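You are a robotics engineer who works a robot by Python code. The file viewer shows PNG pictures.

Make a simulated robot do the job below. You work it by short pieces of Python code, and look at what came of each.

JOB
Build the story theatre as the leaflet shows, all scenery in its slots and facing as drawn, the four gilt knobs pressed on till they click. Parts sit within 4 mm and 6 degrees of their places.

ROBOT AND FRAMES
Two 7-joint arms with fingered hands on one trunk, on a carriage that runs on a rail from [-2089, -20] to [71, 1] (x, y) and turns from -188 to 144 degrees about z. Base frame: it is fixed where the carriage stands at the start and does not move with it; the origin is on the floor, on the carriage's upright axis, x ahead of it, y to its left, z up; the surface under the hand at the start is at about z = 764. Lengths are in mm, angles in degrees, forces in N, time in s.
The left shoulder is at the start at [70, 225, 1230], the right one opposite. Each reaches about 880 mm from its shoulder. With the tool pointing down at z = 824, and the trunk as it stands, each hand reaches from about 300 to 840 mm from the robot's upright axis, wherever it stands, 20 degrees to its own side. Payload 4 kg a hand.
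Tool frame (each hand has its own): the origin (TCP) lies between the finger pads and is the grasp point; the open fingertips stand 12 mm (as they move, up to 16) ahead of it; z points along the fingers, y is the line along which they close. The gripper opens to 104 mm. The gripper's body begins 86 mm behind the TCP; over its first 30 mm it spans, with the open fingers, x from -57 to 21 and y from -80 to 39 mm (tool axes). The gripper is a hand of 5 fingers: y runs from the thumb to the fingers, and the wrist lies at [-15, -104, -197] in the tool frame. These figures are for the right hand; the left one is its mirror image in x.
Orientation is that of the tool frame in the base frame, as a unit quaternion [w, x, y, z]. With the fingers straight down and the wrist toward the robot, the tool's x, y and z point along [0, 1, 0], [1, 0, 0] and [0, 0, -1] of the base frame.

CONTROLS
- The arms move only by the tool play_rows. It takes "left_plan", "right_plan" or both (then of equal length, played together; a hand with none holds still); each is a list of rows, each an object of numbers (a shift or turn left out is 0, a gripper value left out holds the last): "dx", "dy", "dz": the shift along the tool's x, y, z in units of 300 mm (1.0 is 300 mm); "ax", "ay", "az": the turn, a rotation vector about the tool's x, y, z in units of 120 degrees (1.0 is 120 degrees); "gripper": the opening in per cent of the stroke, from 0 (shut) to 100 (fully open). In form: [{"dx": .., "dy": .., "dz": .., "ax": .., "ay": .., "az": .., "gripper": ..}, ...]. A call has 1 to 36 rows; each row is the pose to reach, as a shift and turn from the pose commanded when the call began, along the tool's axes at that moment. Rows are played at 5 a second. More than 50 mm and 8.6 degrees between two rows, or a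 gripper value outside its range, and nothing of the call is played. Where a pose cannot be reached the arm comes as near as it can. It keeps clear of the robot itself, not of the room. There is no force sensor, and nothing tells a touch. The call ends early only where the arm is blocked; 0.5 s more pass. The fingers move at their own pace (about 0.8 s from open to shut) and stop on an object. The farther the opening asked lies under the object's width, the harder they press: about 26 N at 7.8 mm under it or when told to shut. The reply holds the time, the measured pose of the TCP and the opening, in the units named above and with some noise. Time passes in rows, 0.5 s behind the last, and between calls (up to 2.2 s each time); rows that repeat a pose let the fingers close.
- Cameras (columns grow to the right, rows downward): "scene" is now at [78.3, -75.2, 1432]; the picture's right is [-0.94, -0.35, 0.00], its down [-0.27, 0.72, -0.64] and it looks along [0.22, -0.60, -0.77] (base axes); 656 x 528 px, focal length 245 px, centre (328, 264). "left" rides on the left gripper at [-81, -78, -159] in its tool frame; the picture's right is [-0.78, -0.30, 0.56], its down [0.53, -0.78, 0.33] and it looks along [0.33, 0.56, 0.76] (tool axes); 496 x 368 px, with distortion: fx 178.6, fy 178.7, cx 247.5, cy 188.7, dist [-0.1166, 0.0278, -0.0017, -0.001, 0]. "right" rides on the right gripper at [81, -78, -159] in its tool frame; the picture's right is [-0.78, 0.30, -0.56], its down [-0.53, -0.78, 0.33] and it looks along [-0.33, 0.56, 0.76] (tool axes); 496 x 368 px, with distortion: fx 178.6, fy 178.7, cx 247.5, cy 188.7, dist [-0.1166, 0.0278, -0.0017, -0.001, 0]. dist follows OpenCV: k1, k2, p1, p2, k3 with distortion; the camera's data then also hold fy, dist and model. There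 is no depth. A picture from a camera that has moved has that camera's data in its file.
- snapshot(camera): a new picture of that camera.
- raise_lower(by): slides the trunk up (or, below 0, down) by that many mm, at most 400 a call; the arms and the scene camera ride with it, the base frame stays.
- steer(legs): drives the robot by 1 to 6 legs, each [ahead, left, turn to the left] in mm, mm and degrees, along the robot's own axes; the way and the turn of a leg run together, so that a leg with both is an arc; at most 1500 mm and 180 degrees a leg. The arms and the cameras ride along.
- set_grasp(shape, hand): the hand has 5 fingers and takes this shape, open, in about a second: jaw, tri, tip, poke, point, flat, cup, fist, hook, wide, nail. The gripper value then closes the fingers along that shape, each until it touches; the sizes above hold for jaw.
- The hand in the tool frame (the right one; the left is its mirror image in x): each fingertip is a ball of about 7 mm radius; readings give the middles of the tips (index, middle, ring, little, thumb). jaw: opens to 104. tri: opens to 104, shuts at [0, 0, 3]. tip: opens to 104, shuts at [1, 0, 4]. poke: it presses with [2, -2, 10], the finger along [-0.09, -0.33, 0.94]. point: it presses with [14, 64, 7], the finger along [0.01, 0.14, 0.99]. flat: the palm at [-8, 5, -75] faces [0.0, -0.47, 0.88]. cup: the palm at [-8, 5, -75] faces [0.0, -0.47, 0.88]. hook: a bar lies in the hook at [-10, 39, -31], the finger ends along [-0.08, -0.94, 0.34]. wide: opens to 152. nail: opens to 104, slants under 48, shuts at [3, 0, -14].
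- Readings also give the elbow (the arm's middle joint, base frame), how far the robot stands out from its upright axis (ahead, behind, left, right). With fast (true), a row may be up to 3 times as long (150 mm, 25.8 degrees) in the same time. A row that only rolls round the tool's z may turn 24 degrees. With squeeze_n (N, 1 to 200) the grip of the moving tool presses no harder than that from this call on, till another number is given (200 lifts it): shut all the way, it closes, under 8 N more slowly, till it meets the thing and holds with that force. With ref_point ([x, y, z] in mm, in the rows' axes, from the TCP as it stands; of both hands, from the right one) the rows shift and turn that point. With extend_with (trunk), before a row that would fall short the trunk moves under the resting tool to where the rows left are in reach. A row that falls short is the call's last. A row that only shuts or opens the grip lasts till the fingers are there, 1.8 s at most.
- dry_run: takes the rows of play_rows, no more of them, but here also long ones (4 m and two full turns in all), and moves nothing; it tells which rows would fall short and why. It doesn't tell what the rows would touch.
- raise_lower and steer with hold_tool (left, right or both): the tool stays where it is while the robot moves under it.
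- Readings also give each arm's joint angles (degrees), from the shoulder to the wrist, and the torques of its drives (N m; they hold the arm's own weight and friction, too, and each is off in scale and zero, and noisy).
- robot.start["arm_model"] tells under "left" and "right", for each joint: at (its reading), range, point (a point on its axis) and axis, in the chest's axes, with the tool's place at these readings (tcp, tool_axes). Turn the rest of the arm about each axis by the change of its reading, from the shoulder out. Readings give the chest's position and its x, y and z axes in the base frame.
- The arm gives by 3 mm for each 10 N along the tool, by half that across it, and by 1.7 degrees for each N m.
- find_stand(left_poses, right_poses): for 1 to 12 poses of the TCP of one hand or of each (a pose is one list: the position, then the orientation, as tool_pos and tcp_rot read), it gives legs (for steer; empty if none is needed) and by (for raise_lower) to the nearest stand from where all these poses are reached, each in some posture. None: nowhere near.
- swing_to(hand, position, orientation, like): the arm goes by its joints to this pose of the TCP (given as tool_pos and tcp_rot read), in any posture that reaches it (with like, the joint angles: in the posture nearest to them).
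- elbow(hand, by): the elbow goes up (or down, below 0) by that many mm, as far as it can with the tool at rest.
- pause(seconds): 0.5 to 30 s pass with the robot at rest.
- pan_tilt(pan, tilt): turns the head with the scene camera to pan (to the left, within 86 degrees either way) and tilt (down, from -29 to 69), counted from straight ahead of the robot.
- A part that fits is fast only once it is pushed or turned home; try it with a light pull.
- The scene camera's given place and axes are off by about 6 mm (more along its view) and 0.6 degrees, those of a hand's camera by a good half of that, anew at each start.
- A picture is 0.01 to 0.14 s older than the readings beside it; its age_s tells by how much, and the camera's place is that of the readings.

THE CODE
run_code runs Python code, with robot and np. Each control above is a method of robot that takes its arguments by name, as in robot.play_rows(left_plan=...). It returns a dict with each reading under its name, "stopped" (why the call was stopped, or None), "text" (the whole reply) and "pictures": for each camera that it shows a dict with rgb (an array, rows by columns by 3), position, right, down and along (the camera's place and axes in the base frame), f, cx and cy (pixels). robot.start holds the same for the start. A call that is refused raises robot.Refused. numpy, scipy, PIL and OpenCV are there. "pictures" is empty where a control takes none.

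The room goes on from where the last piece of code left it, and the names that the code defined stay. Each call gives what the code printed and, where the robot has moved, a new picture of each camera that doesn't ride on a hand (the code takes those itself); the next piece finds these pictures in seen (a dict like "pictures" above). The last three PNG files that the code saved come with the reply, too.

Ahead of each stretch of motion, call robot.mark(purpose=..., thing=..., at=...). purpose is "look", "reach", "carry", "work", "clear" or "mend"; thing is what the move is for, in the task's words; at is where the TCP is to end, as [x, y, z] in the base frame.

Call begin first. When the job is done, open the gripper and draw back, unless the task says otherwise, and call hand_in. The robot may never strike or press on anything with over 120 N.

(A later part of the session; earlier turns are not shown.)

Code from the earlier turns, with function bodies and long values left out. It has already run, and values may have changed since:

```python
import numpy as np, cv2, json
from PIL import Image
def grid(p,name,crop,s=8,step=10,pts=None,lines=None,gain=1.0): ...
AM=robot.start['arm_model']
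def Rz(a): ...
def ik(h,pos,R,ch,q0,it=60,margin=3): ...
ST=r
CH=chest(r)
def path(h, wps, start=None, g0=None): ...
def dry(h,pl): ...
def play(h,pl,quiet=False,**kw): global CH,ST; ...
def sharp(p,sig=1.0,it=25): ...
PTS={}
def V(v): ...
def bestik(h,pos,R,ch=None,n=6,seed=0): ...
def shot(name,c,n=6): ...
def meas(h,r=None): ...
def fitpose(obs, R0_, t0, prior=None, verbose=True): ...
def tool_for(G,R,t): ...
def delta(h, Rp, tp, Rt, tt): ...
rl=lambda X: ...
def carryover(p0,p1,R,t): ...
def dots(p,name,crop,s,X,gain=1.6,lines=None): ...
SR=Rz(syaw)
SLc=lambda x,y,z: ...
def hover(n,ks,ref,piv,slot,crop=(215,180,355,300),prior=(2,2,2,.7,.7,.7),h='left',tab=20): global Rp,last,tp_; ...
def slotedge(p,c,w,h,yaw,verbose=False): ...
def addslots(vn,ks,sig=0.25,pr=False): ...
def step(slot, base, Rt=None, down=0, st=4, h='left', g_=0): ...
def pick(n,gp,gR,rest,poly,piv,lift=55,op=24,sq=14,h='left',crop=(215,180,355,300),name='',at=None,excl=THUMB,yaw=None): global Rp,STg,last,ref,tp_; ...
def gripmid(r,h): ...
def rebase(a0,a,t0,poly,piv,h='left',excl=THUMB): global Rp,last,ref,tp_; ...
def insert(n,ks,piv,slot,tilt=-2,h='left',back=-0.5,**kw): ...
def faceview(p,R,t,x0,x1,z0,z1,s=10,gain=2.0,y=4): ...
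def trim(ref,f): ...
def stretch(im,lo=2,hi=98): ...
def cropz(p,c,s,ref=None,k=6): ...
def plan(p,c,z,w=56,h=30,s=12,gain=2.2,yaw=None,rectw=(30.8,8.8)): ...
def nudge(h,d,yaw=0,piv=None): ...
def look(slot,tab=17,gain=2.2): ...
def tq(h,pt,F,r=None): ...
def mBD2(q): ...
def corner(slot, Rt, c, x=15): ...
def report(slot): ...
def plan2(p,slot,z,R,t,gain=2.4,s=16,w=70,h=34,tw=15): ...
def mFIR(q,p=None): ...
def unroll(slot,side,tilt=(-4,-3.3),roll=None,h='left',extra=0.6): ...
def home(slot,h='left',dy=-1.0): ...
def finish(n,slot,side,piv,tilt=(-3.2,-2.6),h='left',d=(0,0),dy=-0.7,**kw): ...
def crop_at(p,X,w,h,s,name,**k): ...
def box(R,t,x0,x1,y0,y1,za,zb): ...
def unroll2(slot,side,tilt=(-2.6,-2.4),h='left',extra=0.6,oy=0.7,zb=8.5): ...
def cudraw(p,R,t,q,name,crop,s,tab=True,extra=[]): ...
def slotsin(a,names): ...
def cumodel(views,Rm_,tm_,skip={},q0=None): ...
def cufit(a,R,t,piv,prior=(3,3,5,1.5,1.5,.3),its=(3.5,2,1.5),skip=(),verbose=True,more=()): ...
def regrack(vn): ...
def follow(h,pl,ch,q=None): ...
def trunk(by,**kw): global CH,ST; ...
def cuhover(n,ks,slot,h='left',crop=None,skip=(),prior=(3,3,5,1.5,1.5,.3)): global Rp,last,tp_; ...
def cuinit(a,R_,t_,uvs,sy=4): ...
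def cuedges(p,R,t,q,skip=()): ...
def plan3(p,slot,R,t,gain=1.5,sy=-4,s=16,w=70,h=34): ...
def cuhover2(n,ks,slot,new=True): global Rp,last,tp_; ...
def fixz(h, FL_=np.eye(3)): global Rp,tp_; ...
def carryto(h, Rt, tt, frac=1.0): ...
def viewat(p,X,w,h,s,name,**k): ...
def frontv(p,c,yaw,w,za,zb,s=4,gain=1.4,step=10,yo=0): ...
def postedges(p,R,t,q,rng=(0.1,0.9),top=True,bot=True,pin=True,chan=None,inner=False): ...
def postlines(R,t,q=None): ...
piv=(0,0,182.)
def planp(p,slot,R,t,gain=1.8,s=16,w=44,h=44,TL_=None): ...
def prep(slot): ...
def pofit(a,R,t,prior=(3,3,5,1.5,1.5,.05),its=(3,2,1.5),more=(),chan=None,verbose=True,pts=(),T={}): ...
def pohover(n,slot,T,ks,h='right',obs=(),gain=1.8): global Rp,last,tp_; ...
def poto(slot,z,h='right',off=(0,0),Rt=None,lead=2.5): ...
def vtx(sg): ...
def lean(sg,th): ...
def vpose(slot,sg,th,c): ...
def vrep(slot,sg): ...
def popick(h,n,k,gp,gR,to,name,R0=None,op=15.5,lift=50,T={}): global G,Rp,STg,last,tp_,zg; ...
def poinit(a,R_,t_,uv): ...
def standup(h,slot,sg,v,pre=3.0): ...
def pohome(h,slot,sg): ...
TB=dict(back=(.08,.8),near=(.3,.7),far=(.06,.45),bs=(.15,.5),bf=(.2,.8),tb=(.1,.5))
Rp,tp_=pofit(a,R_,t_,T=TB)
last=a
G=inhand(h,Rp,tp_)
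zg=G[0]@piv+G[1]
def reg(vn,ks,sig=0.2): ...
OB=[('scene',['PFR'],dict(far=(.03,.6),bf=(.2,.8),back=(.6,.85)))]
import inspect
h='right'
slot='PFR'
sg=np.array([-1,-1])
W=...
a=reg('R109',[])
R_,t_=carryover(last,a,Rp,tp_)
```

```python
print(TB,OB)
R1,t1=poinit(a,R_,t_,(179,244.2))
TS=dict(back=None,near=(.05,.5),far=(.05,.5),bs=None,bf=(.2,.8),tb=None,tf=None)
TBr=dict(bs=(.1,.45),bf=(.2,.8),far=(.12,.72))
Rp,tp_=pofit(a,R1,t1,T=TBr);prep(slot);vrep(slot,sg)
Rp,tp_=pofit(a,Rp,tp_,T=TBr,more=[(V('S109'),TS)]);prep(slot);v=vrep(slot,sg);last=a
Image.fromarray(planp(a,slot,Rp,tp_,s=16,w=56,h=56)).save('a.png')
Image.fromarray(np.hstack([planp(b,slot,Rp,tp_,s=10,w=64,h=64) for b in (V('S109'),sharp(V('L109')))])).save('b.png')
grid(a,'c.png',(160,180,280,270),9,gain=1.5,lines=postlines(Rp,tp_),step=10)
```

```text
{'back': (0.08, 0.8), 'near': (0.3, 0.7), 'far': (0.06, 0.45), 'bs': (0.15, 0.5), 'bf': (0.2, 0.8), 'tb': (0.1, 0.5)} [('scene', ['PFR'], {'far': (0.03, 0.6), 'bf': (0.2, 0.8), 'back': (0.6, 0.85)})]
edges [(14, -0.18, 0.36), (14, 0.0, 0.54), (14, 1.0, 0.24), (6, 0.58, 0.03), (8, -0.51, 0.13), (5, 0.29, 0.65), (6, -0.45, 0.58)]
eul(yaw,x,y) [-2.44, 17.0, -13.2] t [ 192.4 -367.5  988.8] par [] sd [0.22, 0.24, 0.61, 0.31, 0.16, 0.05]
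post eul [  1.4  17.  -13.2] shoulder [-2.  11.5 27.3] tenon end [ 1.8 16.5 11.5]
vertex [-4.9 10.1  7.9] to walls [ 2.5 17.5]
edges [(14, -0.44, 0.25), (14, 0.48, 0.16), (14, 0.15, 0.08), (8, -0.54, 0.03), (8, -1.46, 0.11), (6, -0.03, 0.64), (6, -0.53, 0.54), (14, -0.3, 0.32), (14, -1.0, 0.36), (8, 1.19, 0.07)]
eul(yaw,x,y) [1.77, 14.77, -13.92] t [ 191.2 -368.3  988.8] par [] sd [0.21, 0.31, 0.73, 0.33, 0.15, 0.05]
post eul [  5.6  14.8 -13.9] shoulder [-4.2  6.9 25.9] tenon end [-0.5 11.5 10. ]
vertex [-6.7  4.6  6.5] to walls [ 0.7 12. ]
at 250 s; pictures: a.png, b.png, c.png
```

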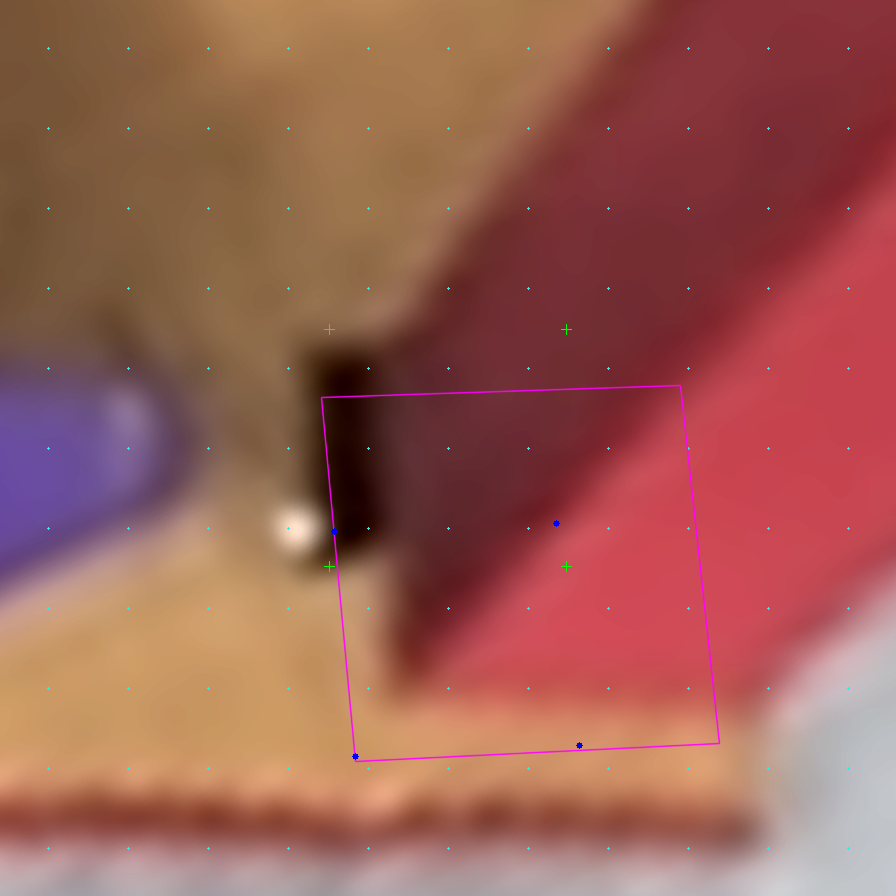

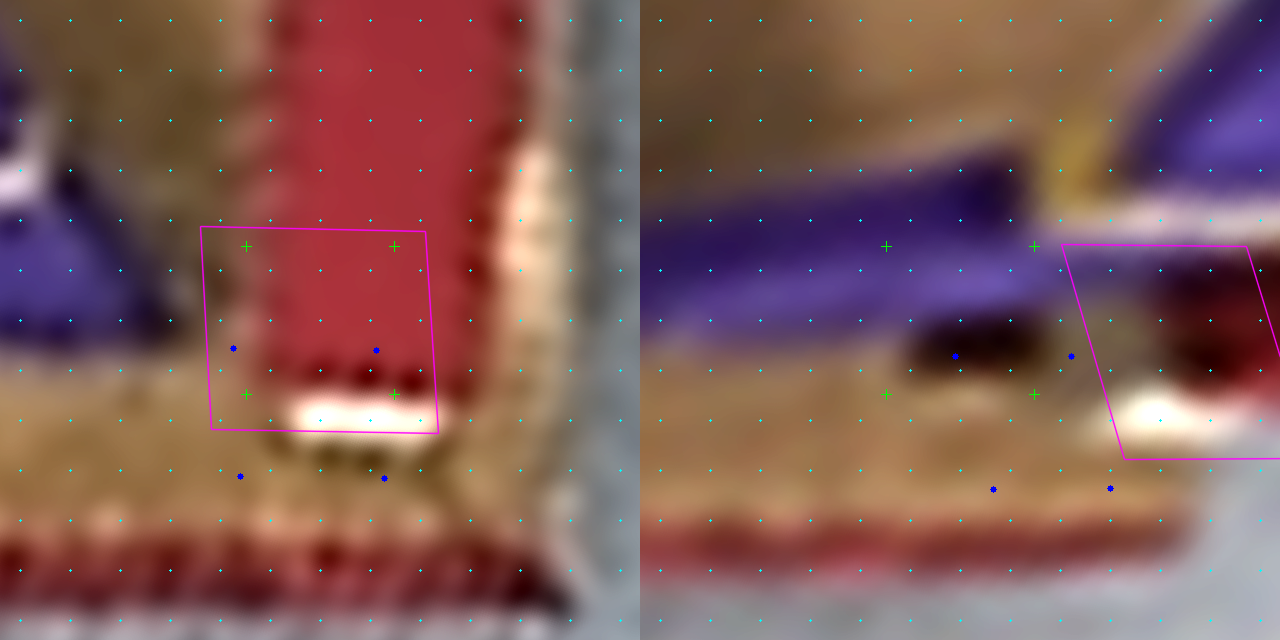

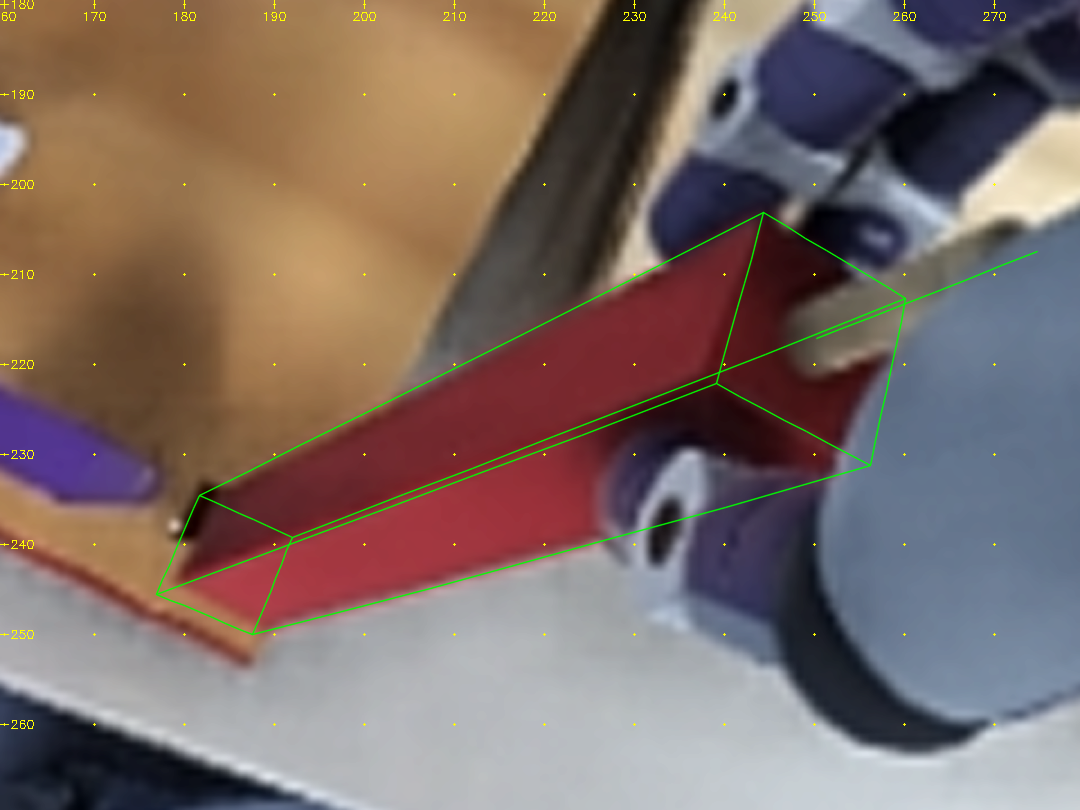

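```python
pv=np.array(piv,float)
R1,c1=fitpose([(a,np.array([11,11,0])-pv,np.array([179.2,244.1])),(a,np.array([-11,11,0])-pv,np.array([189.6,249.3])),(a,np.array([11,-11,0])-pv,np.array([183.8,234.2]))],R_,R_@pv+t_,prior=(6,6,1,.3,.3,.05));t1=c1-R1@pv
Rp,tp_=R1,t1;prep(slot);vrep(slot,sg)
TBr=dict(bs=(.1,.8),bf=(.2,.8),far=(.12,.72),near=(.3,.75))
Rp,tp_=pofit(a,R1,t1,T=TBr,chan=(1,-1,0),its=(1.5,1.2));prep(slot);vrep(slot,sg)
Rp,tp_=pofit(a,Rp,tp_,T=TBr,more=[(V('S109'),TS)],chan=(1,-1,0),its=(1.5,1.2));prep(slot);v=vrep(slot,sg);last=a
Image.fromarray(planp(a,slot,Rp,tp_,s=16,w=56,h=56)).save('a.png')
Image.fromarray(np.hstack([planp(b,slot,Rp,tp_,s=10,w=64,h=64) for b in (V('S109'),sharp(V('L109')))])).save('b.png')
grid(a,'c.png',(160,180,280,270),9,gain=1.5,lines=postlines(Rp,tp_),step=10)
```

```text
res [-0.3  0.2 -0.2  0.3  0.6 -0.6] sd [0.33, 0.35, 0.99, 0.3, 0.3, 0.05]
post eul [  1.7  14.5 -11.8] shoulder [-7.3  4.  24.3] tenon end [-3.9  8.3  8.2]
vertex [-10.6   1.7   5. ] to walls [-3.2  9.1]
edges [(14, -0.12, 0.12), (14, 0.02, 0.11), (14, 0.19, 0.03), (5, -0.01, 0.19), (8, -0.05, 0.11), (4, 0.05, 0.13), (4, -0.07, 0.09)]
eul(yaw,x,y) [-2.9, 14.74, -11.46] t [ 191.7 -368.1  988.8] par [] sd [0.11, 0.14, 0.47, 0.22, 0.11, 0.05]
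post eul [  0.9  14.7 -11.5] shoulder [-7.5  4.1 24.2] tenon end [-4.2  8.4  8.1]
vertex [-11.    1.8   5. ] to walls [-3.6  9.2]
edges [(14, -0.05, 0.13), (14, 0.14, 0.11), (14, 0.15, 0.04), (5, -0.37, 0.24), (8, -0.44, 0.08), (5, -0.07, 0.12), (4, -0.09, 0.08), (14, -0.04, 0.1), (14, -0.46, 0.09), (8, 0.26, 0.03)]
eul(yaw,x,y) [-2.37, 14.45, -11.35] t [ 191.6 -368.2  988.8] par [] sd [0.12, 0.15, 0.46, 0.23, 0.1, 0.05]
post eul [  1.5  14.4 -11.4] shoulder [-8.3  3.4 23.9] tenon end [-5.1  7.6  7.8]
vertex [-11.8   1.    4.7] to walls [-4.4  8.4]
at 250 s; pictures: a.png, b.png, c.png
```

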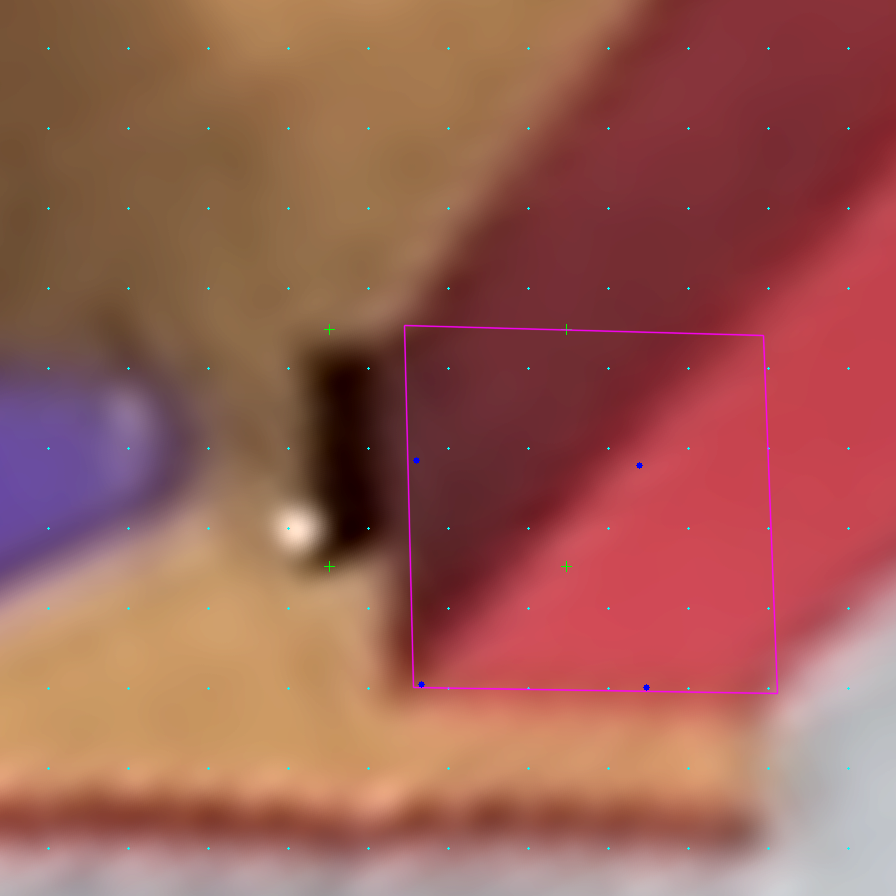

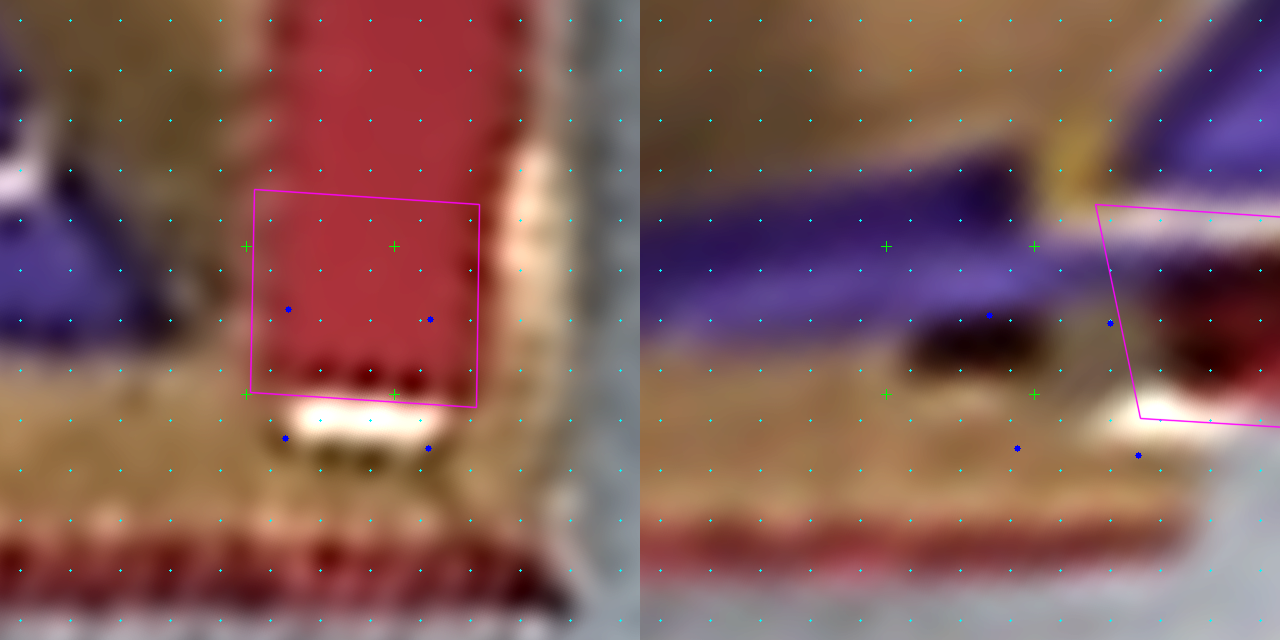

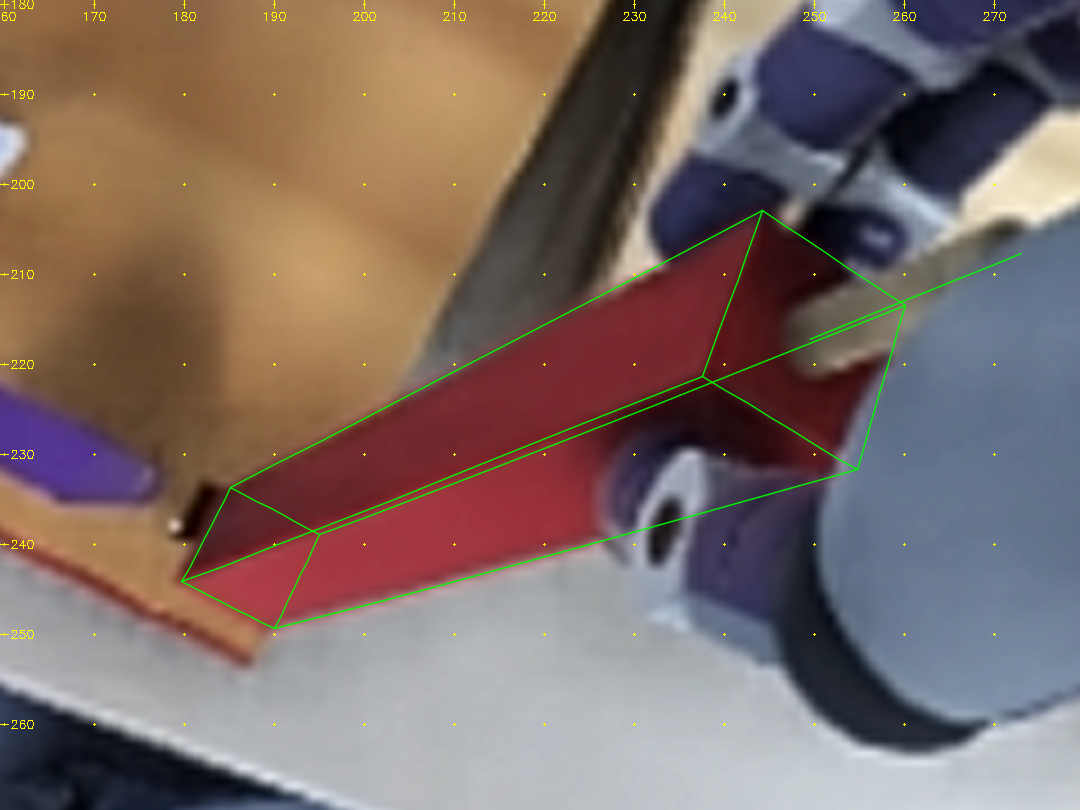

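```python
def pohover(n,slot,T,ks,h='right',obs=(),gain=1.8,chan=None,its=(3,2,1.5)):
    global Rp,tp_,last
    nm=h[0].upper()+n;shot(nm,h,8);a=reg(nm,ks);mo=[];ims=[]
    for cam,kk,Tb in obs:
        vn=cam[0].upper()+n;shot(vn,cam,8);mo.append((reg(vn,kk),Tb))
    R_,t_=carryover(last,a,Rp,tp_);p,Rt=meas(h);t_=t_+Rt[:,2]*(zg[2]-(Rt.T@(R_@piv+t_-p))[2])
    Rp,tp_=pofit(a,R_,t_,T=T,more=mo,chan=chan,its=its);last=a;prep(slot)
    f=lambda p:sharp(p) if p['rgb'].shape[1]<600 and abs(np.array(p['position'])-np.array(ST['left_tool_pos'])).max()<200 else p
    Image.fromarray(planp(f(a),slot,Rp,tp_,s=18,gain=gain)).save('a.png')
    if mo: Image.fromarray(np.hstack([planp(f(b),slot,Rp,tp_,s=10,w=64,h=64,gain=1.8) for b,_ in mo])).save('b.png')
d=np.array([-3.4+11.4,-3.9-1.4,0])
W=[(*nudge(h,d+[0,0,-1.5]),None,6),(*nudge(h,d+[0,0,-5.8]),None,3)]
play(h,path(h,W));print(ST[h+'_fingertips'])
OBr=[('scene',[],TS)]
pohover('110',slot,TBr,[],h='right',obs=OBr,chan=(1,-1,0),its=(2,1.5,1.2));v=vrep(slot,sg)
```

```text
right t 251.6 pos [ 199.2 -374.3  985.9] err [-0.8  0.7 -2.1] rot err [-0.1, 0.1, -0.08] open 18.7 q [43.9, 10.5, -88.2, 102.1, 18.4, -86.7, 102.5] tq [10.89, -2.18, 6.39, 5.61, -0.6, 0.13, 0.06] elb [-169.9, -326.3, 1196.3] chestz 1439.5
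[[8.1, 15.3, 4.2], [-8.5, 15.6, 3.8], [-24.8, -4.4, -64.8], [-36.9, -5.0, -71.1], [-0.3, -18.0, 2.9]]
edges [(13, -0.16, 0.15), (14, 0.05, 0.05), (14, 0.15, 0.08), (5, -0.07, 0.22), (8, -0.23, 0.11), (5, 0.07, 0.11), (4, -0.15, 0.05), (14, -0.03, 0.05), (14, -0.06, 0.06), (8, 0.44, 0.03)]
eul(yaw,x,y) [-3.02, 14.56, -11.5] t [ 199.1 -373.3  981. ] par [] sd [0.11, 0.14, 0.43, 0.21, 0.1, 0.05]
post eul [  0.8  14.6 -11.5] shoulder [ 0.5 -1.2 16.3] tenon end [3.8 3.  0.2]
vertex [-3.  -3.5 -2.9] to walls [4.4 3.9]
at 252 s; pictures: scene, a.png, b.png
```

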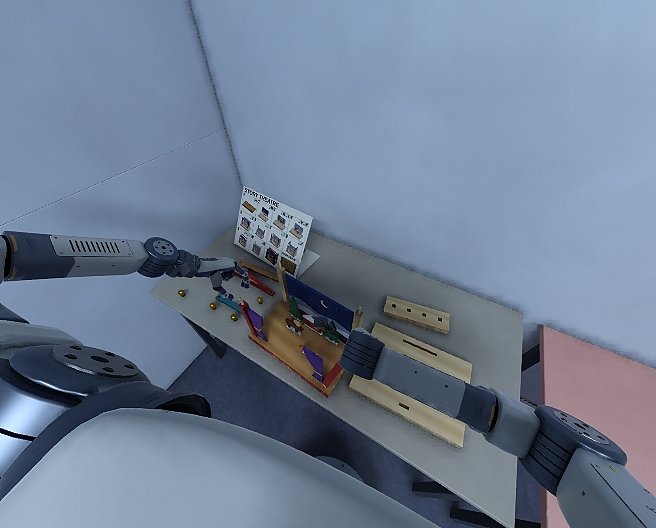

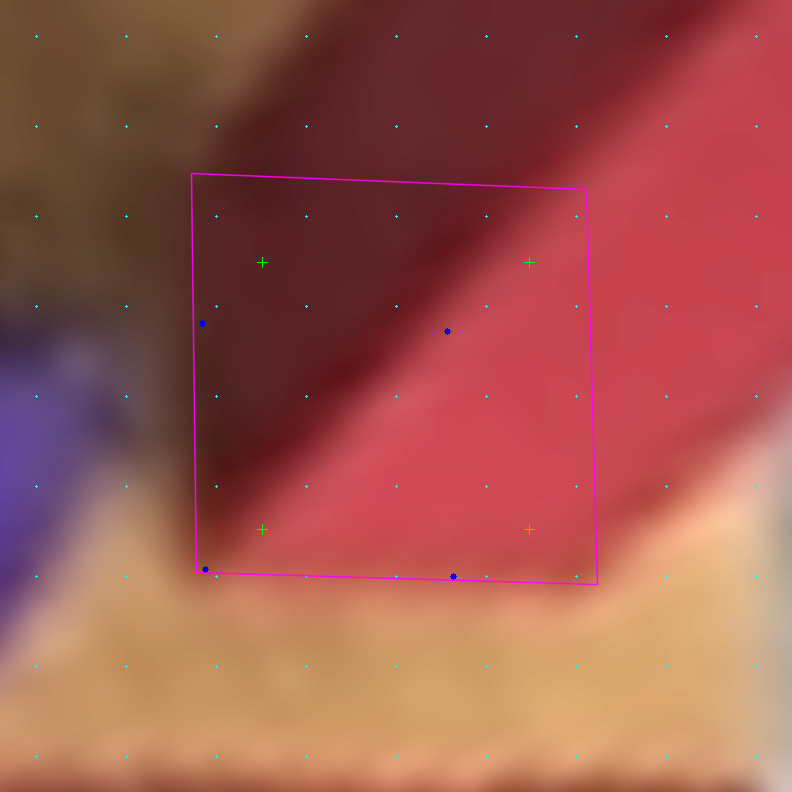

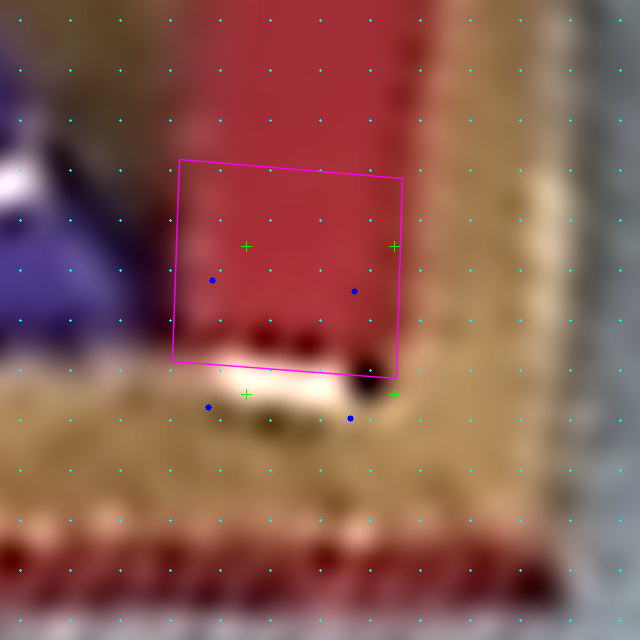

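```python
W=[(*nudge(h,(-3,-3,0.8)),None,6),(*nudge(h,(-6,-6,0.6)),None,6)]
play(h,path(h,W));print(ST[h+'_fingertips'])
pohover('111',slot,TBr,[],h='right',obs=OBr,chan=(1,-1,0),its=(2.5,1.5,1.2));v=vrep(slot,sg)
```

```text
right t 252.5 pos [ 193.4 -380.2  986.8] err [-0.2  0.3 -1.8] rot err [0.01, -0.01, -0.08] open 19.0 q [44.1, 11.4, -87.8, 102.4, 18.8, -86.2, 101.9] tq [11.9, -2.18, 6.45, 5.47, -0.52, 0.04, 0.07] elb [-177.6, -329.4, 1195.9] chestz 1439.5
[[9.6, 15.1, 4.5], [-9.1, 16.5, 3.6], [-24.8, -4.4, -64.8], [-36.9, -5.0, -71.1], [-0.3, -16.7, 2.8]]
edges [(14, -0.18, 0.16), (14, -0.02, 0.05), (14, 0.15, 0.08), (8, 0.11, 0.3), (8, -0.11, 0.21), (5, 0.07, 0.06), (4, -0.11, 0.11), (14, 0.23, 0.15), (14, 0.03, 0.08), (8, 0.35, 0.09)]
eul(yaw,x,y) [-1.07, 14.38, -14.35] t [ 193.4 -378.4  982.2] par [] sd [0.11, 0.13, 0.43, 0.22, 0.1, 0.05]
post eul [  2.8  14.4 -14.3] shoulder [ 2.4 -6.2 19.3] tenon end [ 6.4 -1.9  3.4]
vertex [-0.1 -8.6 -0. ] to walls [ 7.3 -1.2]
at 253 s; pictures: scene, a.png, b.png
```

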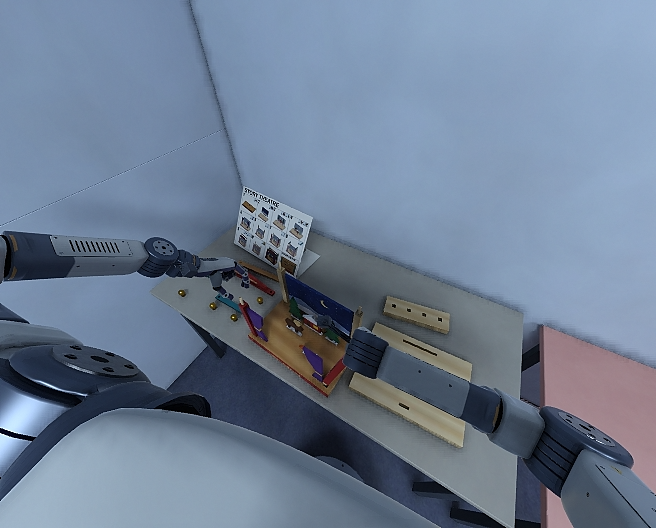

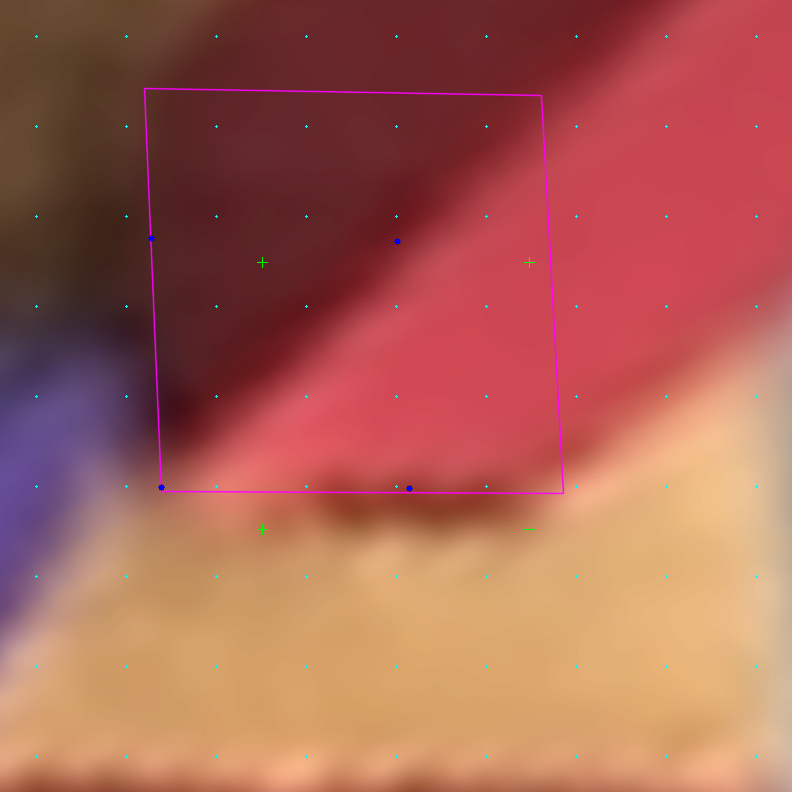

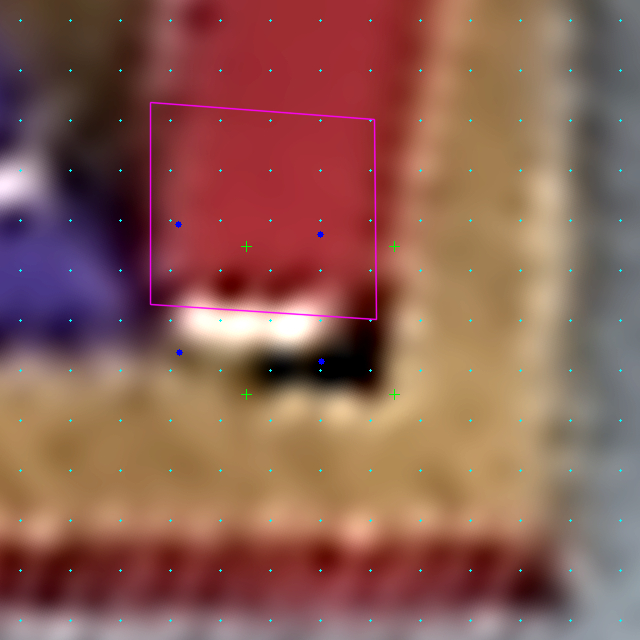

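```python
W=[(*nudge(h,(-3.5,3.8,0)),None,6),(*nudge(h,(-3.5,3.8,-2.4)),None,3)]
play(h,path(h,W));print(ST[h+'_fingertips'])
pohover('112',slot,TBr,[],h='right',obs=OBr,chan=(1,-1,0),its=(2.5,1.5,1.2));v=vrep(slot,sg)
```

```text
right t 253.5 pos [ 190.7 -375.8  985.6] err [ 0.4  0.7 -0.6] rot err [0.02, -0.0, -0.2] open 18.8 q [44.4, 12.0, -88.7, 103.2, 18.8, -86.1, 102.9] tq [11.97, -2.6, 6.5, 5.7, -0.48, 0.0, -0.01] elb [-178.9, -329.6, 1199.2] chestz 1439.3
[[9.6, 15.1, 4.5], [-9.5, 14.9, 3.6], [-24.8, -4.4, -64.8], [-36.9, -5.0, -71.1], [0.7, -17.6, 2.2]]
edges [(14, -0.04, 0.12), (14, 0.07, 0.19), (14, 0.13, 0.04), (7, -0.04, 0.29), (8, -0.56, 0.1), (5, 0.14, 0.14), (5, -0.25, 0.33), (14, 0.1, 0.18), (14, -0.42, 0.18), (8, 0.54, 0.04)]
eul(yaw,x,y) [-0.61, 14.62, -13.19] t [ 191.2 -375.   980.8] par [] sd [0.14, 0.15, 0.45, 0.24, 0.11, 0.05]
post eul [  3.2  14.6 -13.2] shoulder [-4.  -1.8 17.3] tenon end [-0.4  2.6  1.3]
vertex [-6.8 -4.2 -2.1] to walls [0.6 3.2]
at 253 s; pictures: scene, a.png, b.png
```

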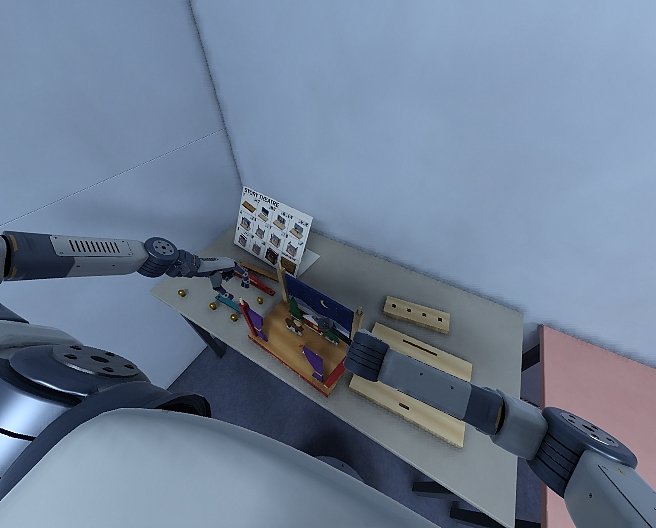

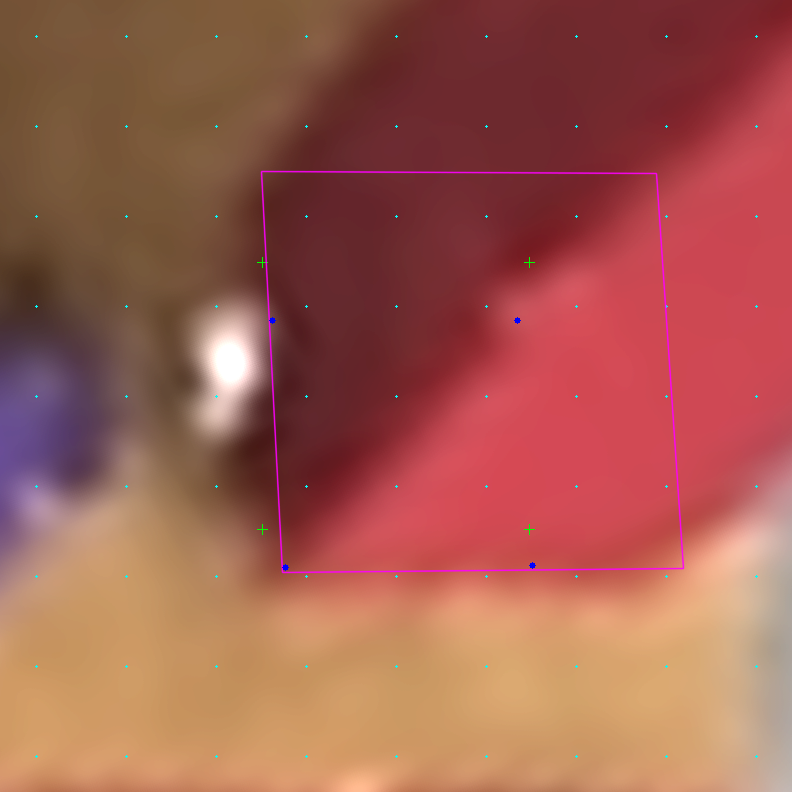

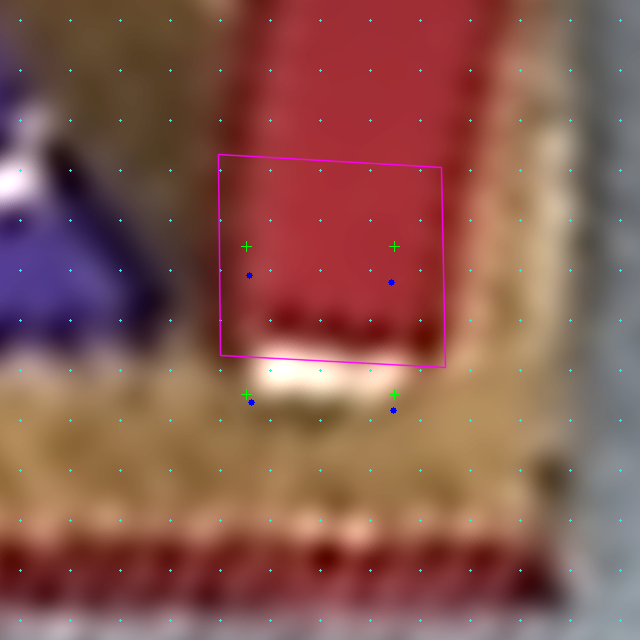

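```python
pvx=tp_+Rp@vtx(sg)
W=[(*nudge(h,(0.6,-1.5,-1.0),-1.5,pvx),None,6),(*nudge(h,(-0.6,-5.2,-1.0),-3,pvx),None,6)]
play(h,path(h,W));print(ST[h+'_fingertips'])
pohover('113',slot,TBr,[],h='right',obs=OBr,chan=(1,-1,0),its=(2.5,1.5,1.2));v=vrep(slot,sg)
```

```text
right t 254.4 pos [ 186.8 -379.3  984. ] err [-0.4  0.2 -1.2] rot err [0.08, 0.07, -0.08] open 19.3 q [43.6, 12.0, -88.0, 103.0, 18.0, -87.5, 104.9] tq [11.06, -2.08, 6.46, 5.38, -0.51, 0.04, 0.01] elb [-181.7, -325.5, 1198.2] chestz 1439.3
[[8.7, 15.1, 2.4], [-8.8, 15.7, 4.1], [-24.8, -4.4, -64.8], [-36.9, -5.0, -71.1], [0.7, -17.6, 2.2]]
edges [(14, -0.06, 0.19), (14, 0.21, 0.11), (14, 0.18, 0.09), (6, -0.33, 0.36), (8, -0.33, 0.04), (5, 0.29, 0.09), (5, -0.43, 0.16), (14, -0.12, 0.12), (14, -0.48, 0.13), (8, 0.04, 0.11)]
eul(yaw,x,y) [-4.18, 15.4, -14.64] t [ 187.9 -380.1  979.2] par [] sd [0.14, 0.17, 0.49, 0.25, 0.15, 0.05]
post eul [ -0.4  15.4 -14.6] shoulder [ 0.4 -7.7 17.4] tenon end [ 4.7 -3.3  1.5]
vertex [-2.1 -9.6 -2.1] to walls [ 5.3 -2.2]
at 254 s; pictures: scene, a.png, b.png
```

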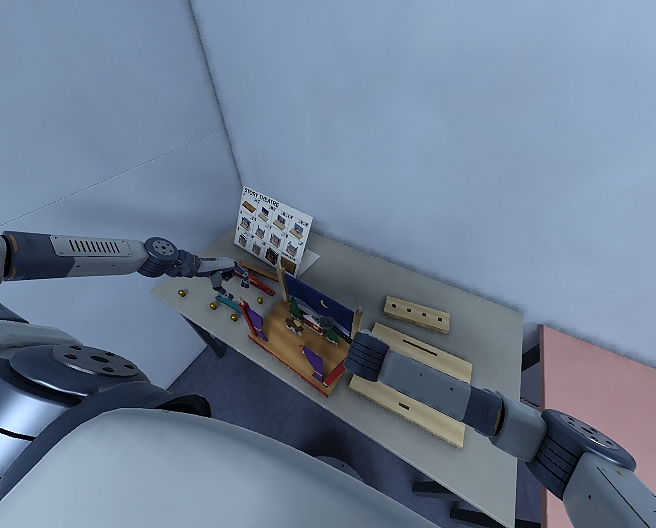

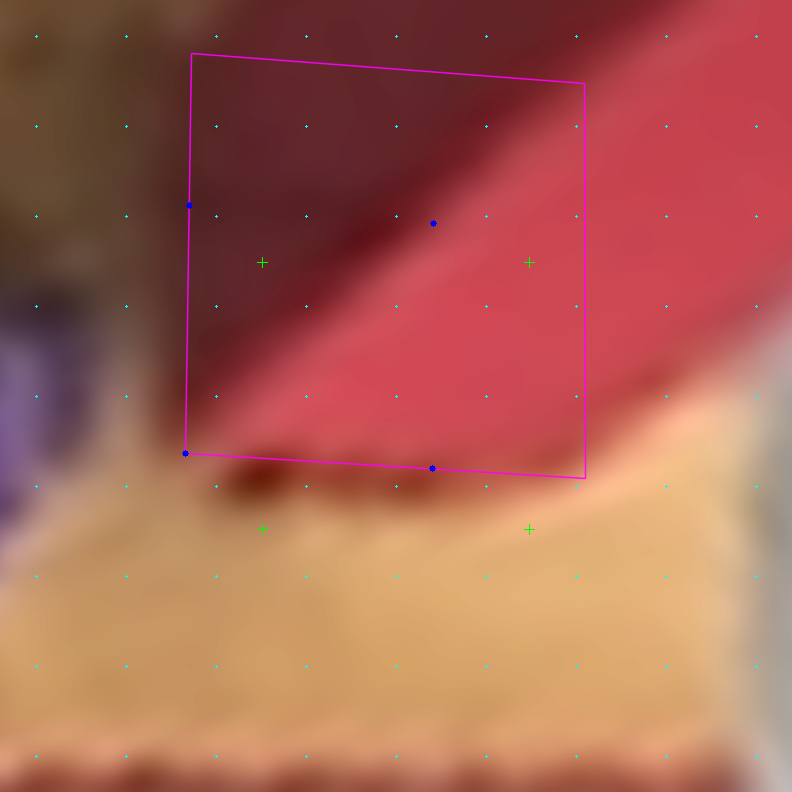

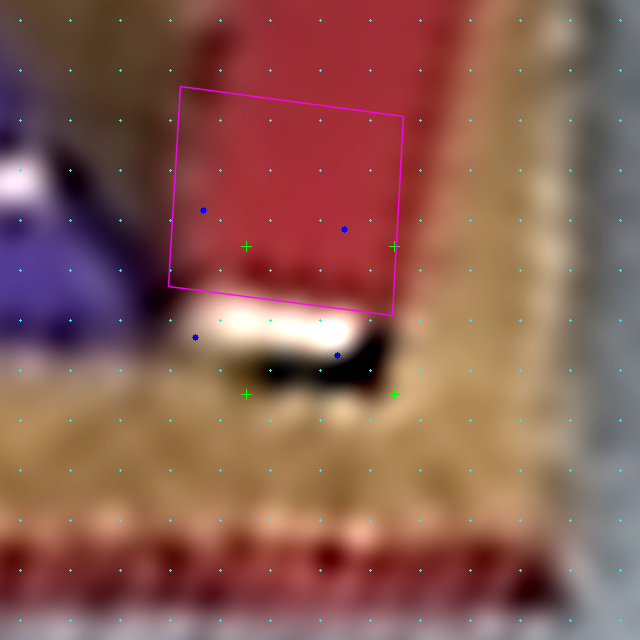

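```python
W=[(*nudge(h,(-2.5,0.3,-1.1)),None,6),(*nudge(h,(-7,0,-1.2)),None,6)]
play(h,path(h,W));print(ST[h+'_fingertips'])
pohover('114',slot,TBr,[],h='right',obs=OBr,chan=(1,-1,0),its=(2.5,1.5,1.2));v=vrep(slot,sg)
```

```text
right t 255.4 pos [ 180.  -379.4  983.8] err [-0.2 -0.4 -0.2] rot err [0.19, 0.06, -0.07] open 19.2 q [43.4, 13.2, -88.0, 103.9, 17.8, -87.2, 104.8] tq [11.6, -1.88, 6.39, 5.27, -0.51, -0.02, 0.02] elb [-186.8, -325.9, 1192.6] chestz 1439.3
[[8.7, 15.1, 2.4], [-9.4, 15.3, 3.4], [-24.8, -4.4, -64.8], [-36.9, -5.0, -71.1], [0.7, -17.6, 2.2]]
edges [(14, -0.04, 0.17), (14, 0.34, 0.15), (14, 0.18, 0.07), (7, -0.32, 0.29), (8, -0.56, 0.11), (5, 0.02, 0.1), (4, -0.15, 0.06), (14, -0.28, 0.21), (14, -0.5, 0.08), (8, 0.13, 0.02)]
eul(yaw,x,y) [-4.31, 15.37, -15.15] t [ 181.6 -378.4  979. ] par [] sd [0.16, 0.17, 0.54, 0.25, 0.1, 0.05]
post eul [ -0.5  15.4 -15.2] shoulder [-4.3 -6.7 17.6] tenon end [ 0.2 -2.4  1.7]
vertex [-6.6 -8.6 -1.9] to walls [ 0.8 -1.2]
at 255 s; pictures: scene, a.png, b.png
```

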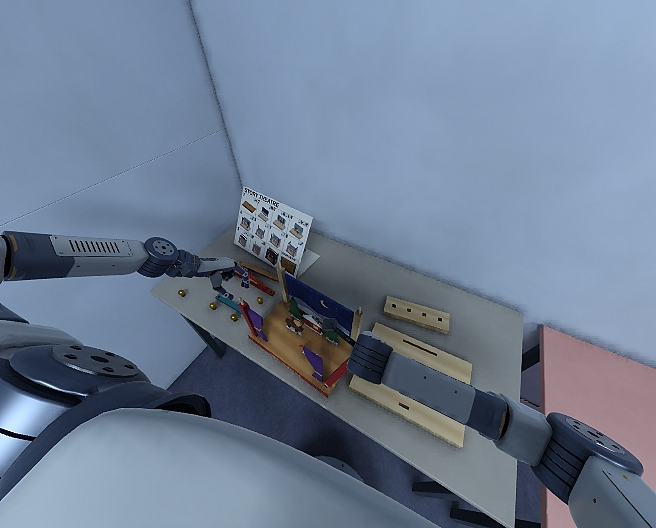

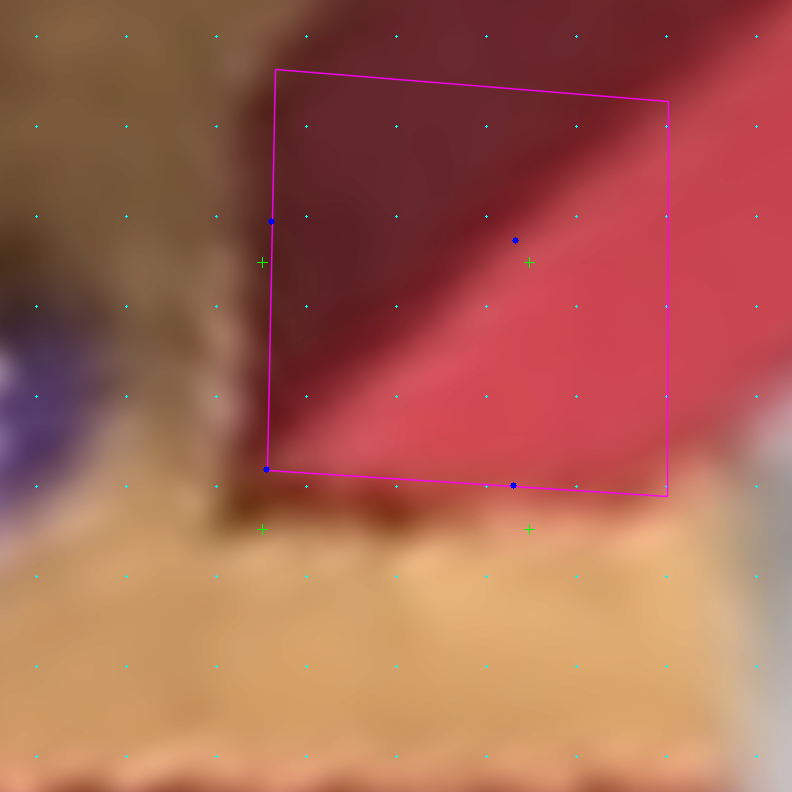

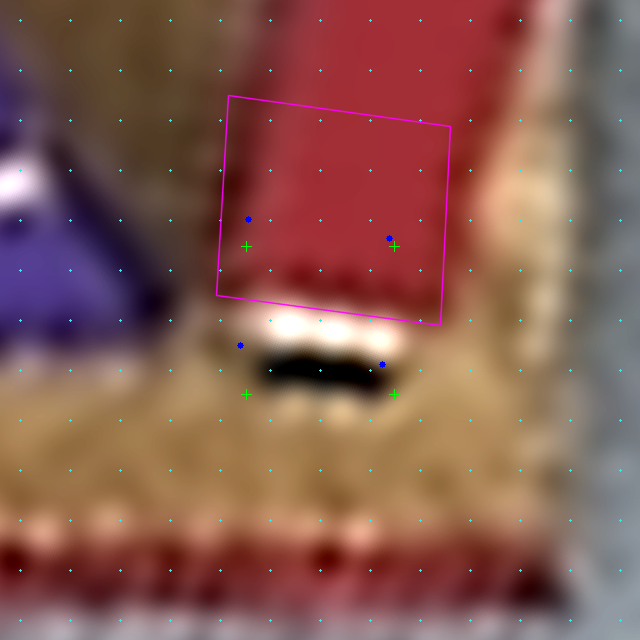

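```python
W=[(*nudge(h,(0.8,2.6,-0.4)),None,6),(*nudge(h,(0.8,2.6,-1.9)),None,6),(*nudge(h,(-1.5,-2.5,-2.1)),None,3.5)]
play(h,path(h,W));print(ST[h+'_fingertips'])
pohover('115',slot,TBr,[],h='right',obs=OBr,chan=(1,-1,0),its=(2.5,1.5,1.2));v=vrep(slot,sg)
```

```text
right t 256.5 pos [ 176.9 -380.3  981.9] err [-1.6  1.1  0. ] rot err [0.19, 0.06, -0.07] open 19.2 q [43.2, 13.6, -87.9, 104.0, 17.7, -86.9, 104.6] tq [11.79, -1.27, 6.68, 5.02, -0.54, 0.04, 0.01] elb [-188.2, -327.0, 1197.1] chestz 1439.3
[[8.7, 15.1, 2.4], [-9.4, 15.3, 3.4], [-24.8, -4.4, -64.8], [-36.9, -5.0, -71.1], [0.7, -17.6, 2.2]]
edges [(14, -0.2, 0.13), (14, 0.01, 0.08), (14, 0.2, 0.04), (8, 0.04, 0.26), (8, -0.3, 0.15), (5, -0.0, 0.08), (3, -0.08, 0.1), (14, 0.18, 0.09), (14, -0.1, 0.08), (8, 0.45, 0.02)]
eul(yaw,x,y) [-5.37, 16.37, -16.33] t [ 176.9 -378.7  977.1] par [] sd [0.14, 0.14, 0.44, 0.23, 0.11, 0.05]
post eul [ -1.5  16.4 -16.3] shoulder [-4.5 -5.6 17.5] tenon end [ 0.4 -1.1  1.9]
vertex [-6.4 -7.1 -2. ] to walls [1.  0.3]
at 257 s; pictures: scene, a.png, b.png
```

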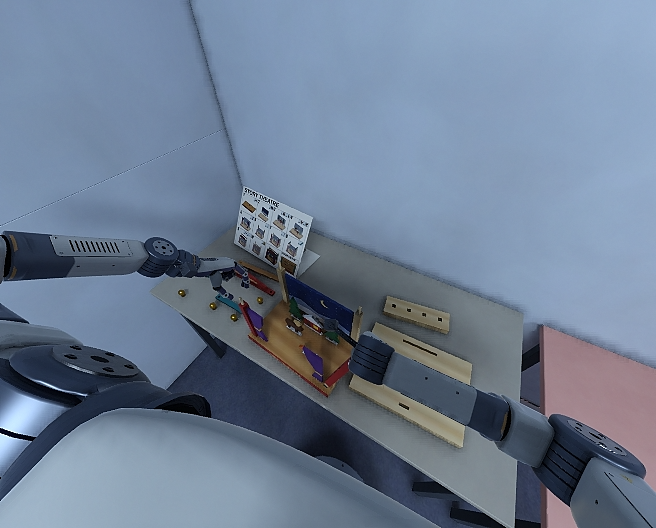

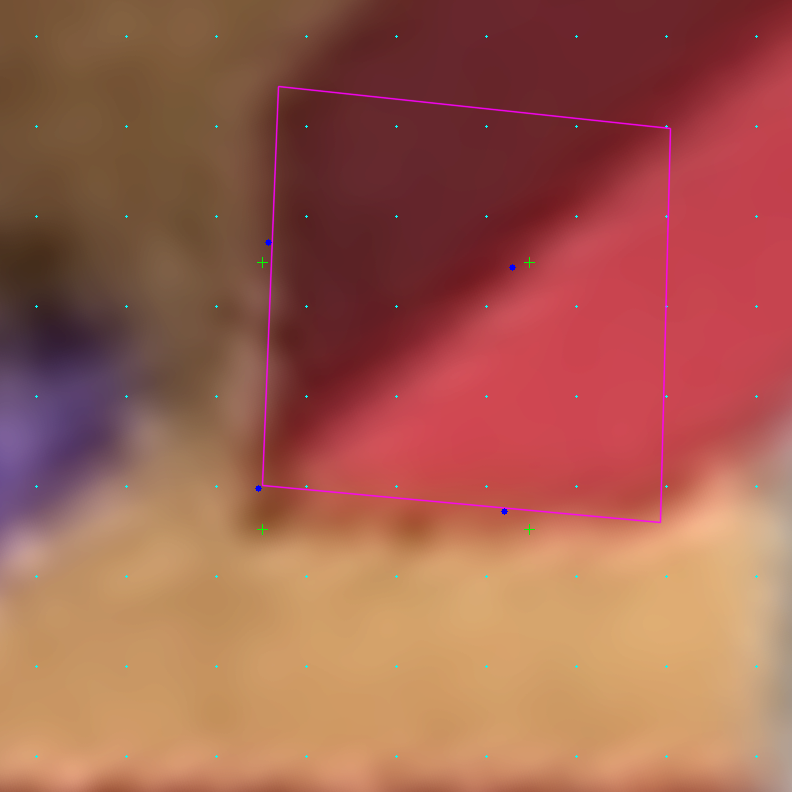

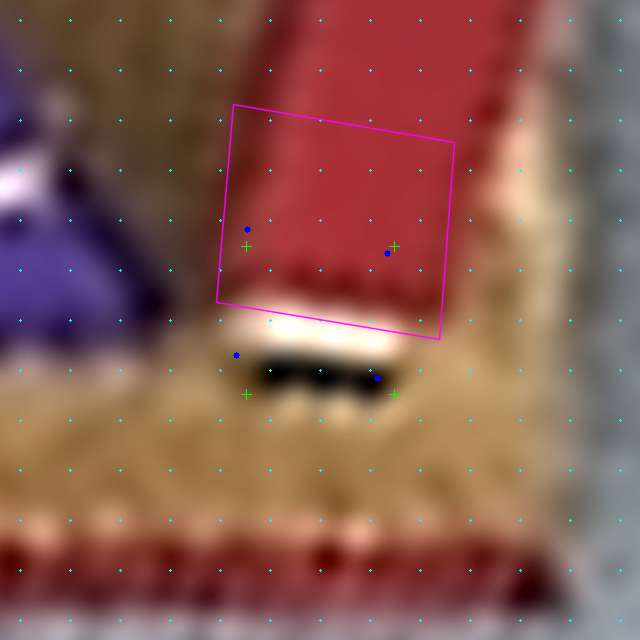

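```python
c=lambda e,z:(v[0]+sg[0]*e,v[1]+sg[1]*e,z)
W=[(*delta(h,Rp,tp_,*vpose(slot,sg,12,c(-1,-3.2))),None,20),(*delta(h,Rp,tp_,*vpose(slot,sg,8.5,c(0,-4.6))),None,20)]
play(h,path(h,W));print(ST[h+'_fingertips'])
pohover('116',slot,TBr,[],h='right',obs=OBr,chan=(1,-1,0),its=(2.5,1.5,1.2));v=vrep(slot,sg)
```

```text
right t 257.6 pos [ 210.3 -356.6  988.7] err [ 1.4  2.3 -0.3] rot err [0.06, 0.11, -0.36] open 19.3 q [44.7, 3.2, -94.4, 99.8, 12.2, -97.6, 104.5] tq [10.51, -3.91, 6.53, 5.04, -0.66, -0.21, 0.01] elb [-125.8, -324.5, 1198.2] chestz 1440.8
[[8.7, 15.1, 2.4], [-9.4, 15.3, 3.4], [-24.8, -4.4, -64.8], [-36.9, -5.0, -71.1], [0.7, -17.6, 2.2]]
edges [(9, -0.44, 0.33), (14, 0.05, 0.16), (14, 0.36, 0.11), (7, 0.26, 0.33), (8, -0.24, 0.09), (5, 0.12, 0.18), (5, -0.08, 0.29), None, None, None]
eul(yaw,x,y) [-3.76, 8.23, -7.34] t [ 209.3 -355.   983.8] par [] sd [0.11, 0.16, 0.55, 0.28, 0.12, 0.05]
post eul [ 0.1  8.2 -7.3] shoulder [-3.  -1.8 13.1] tenon end [-0.9  0.6 -3.6]
vertex [-7.8 -6.2 -5.5] to walls [-0.4  1.2]
at 258 s; pictures: scene, a.png, b.png
```

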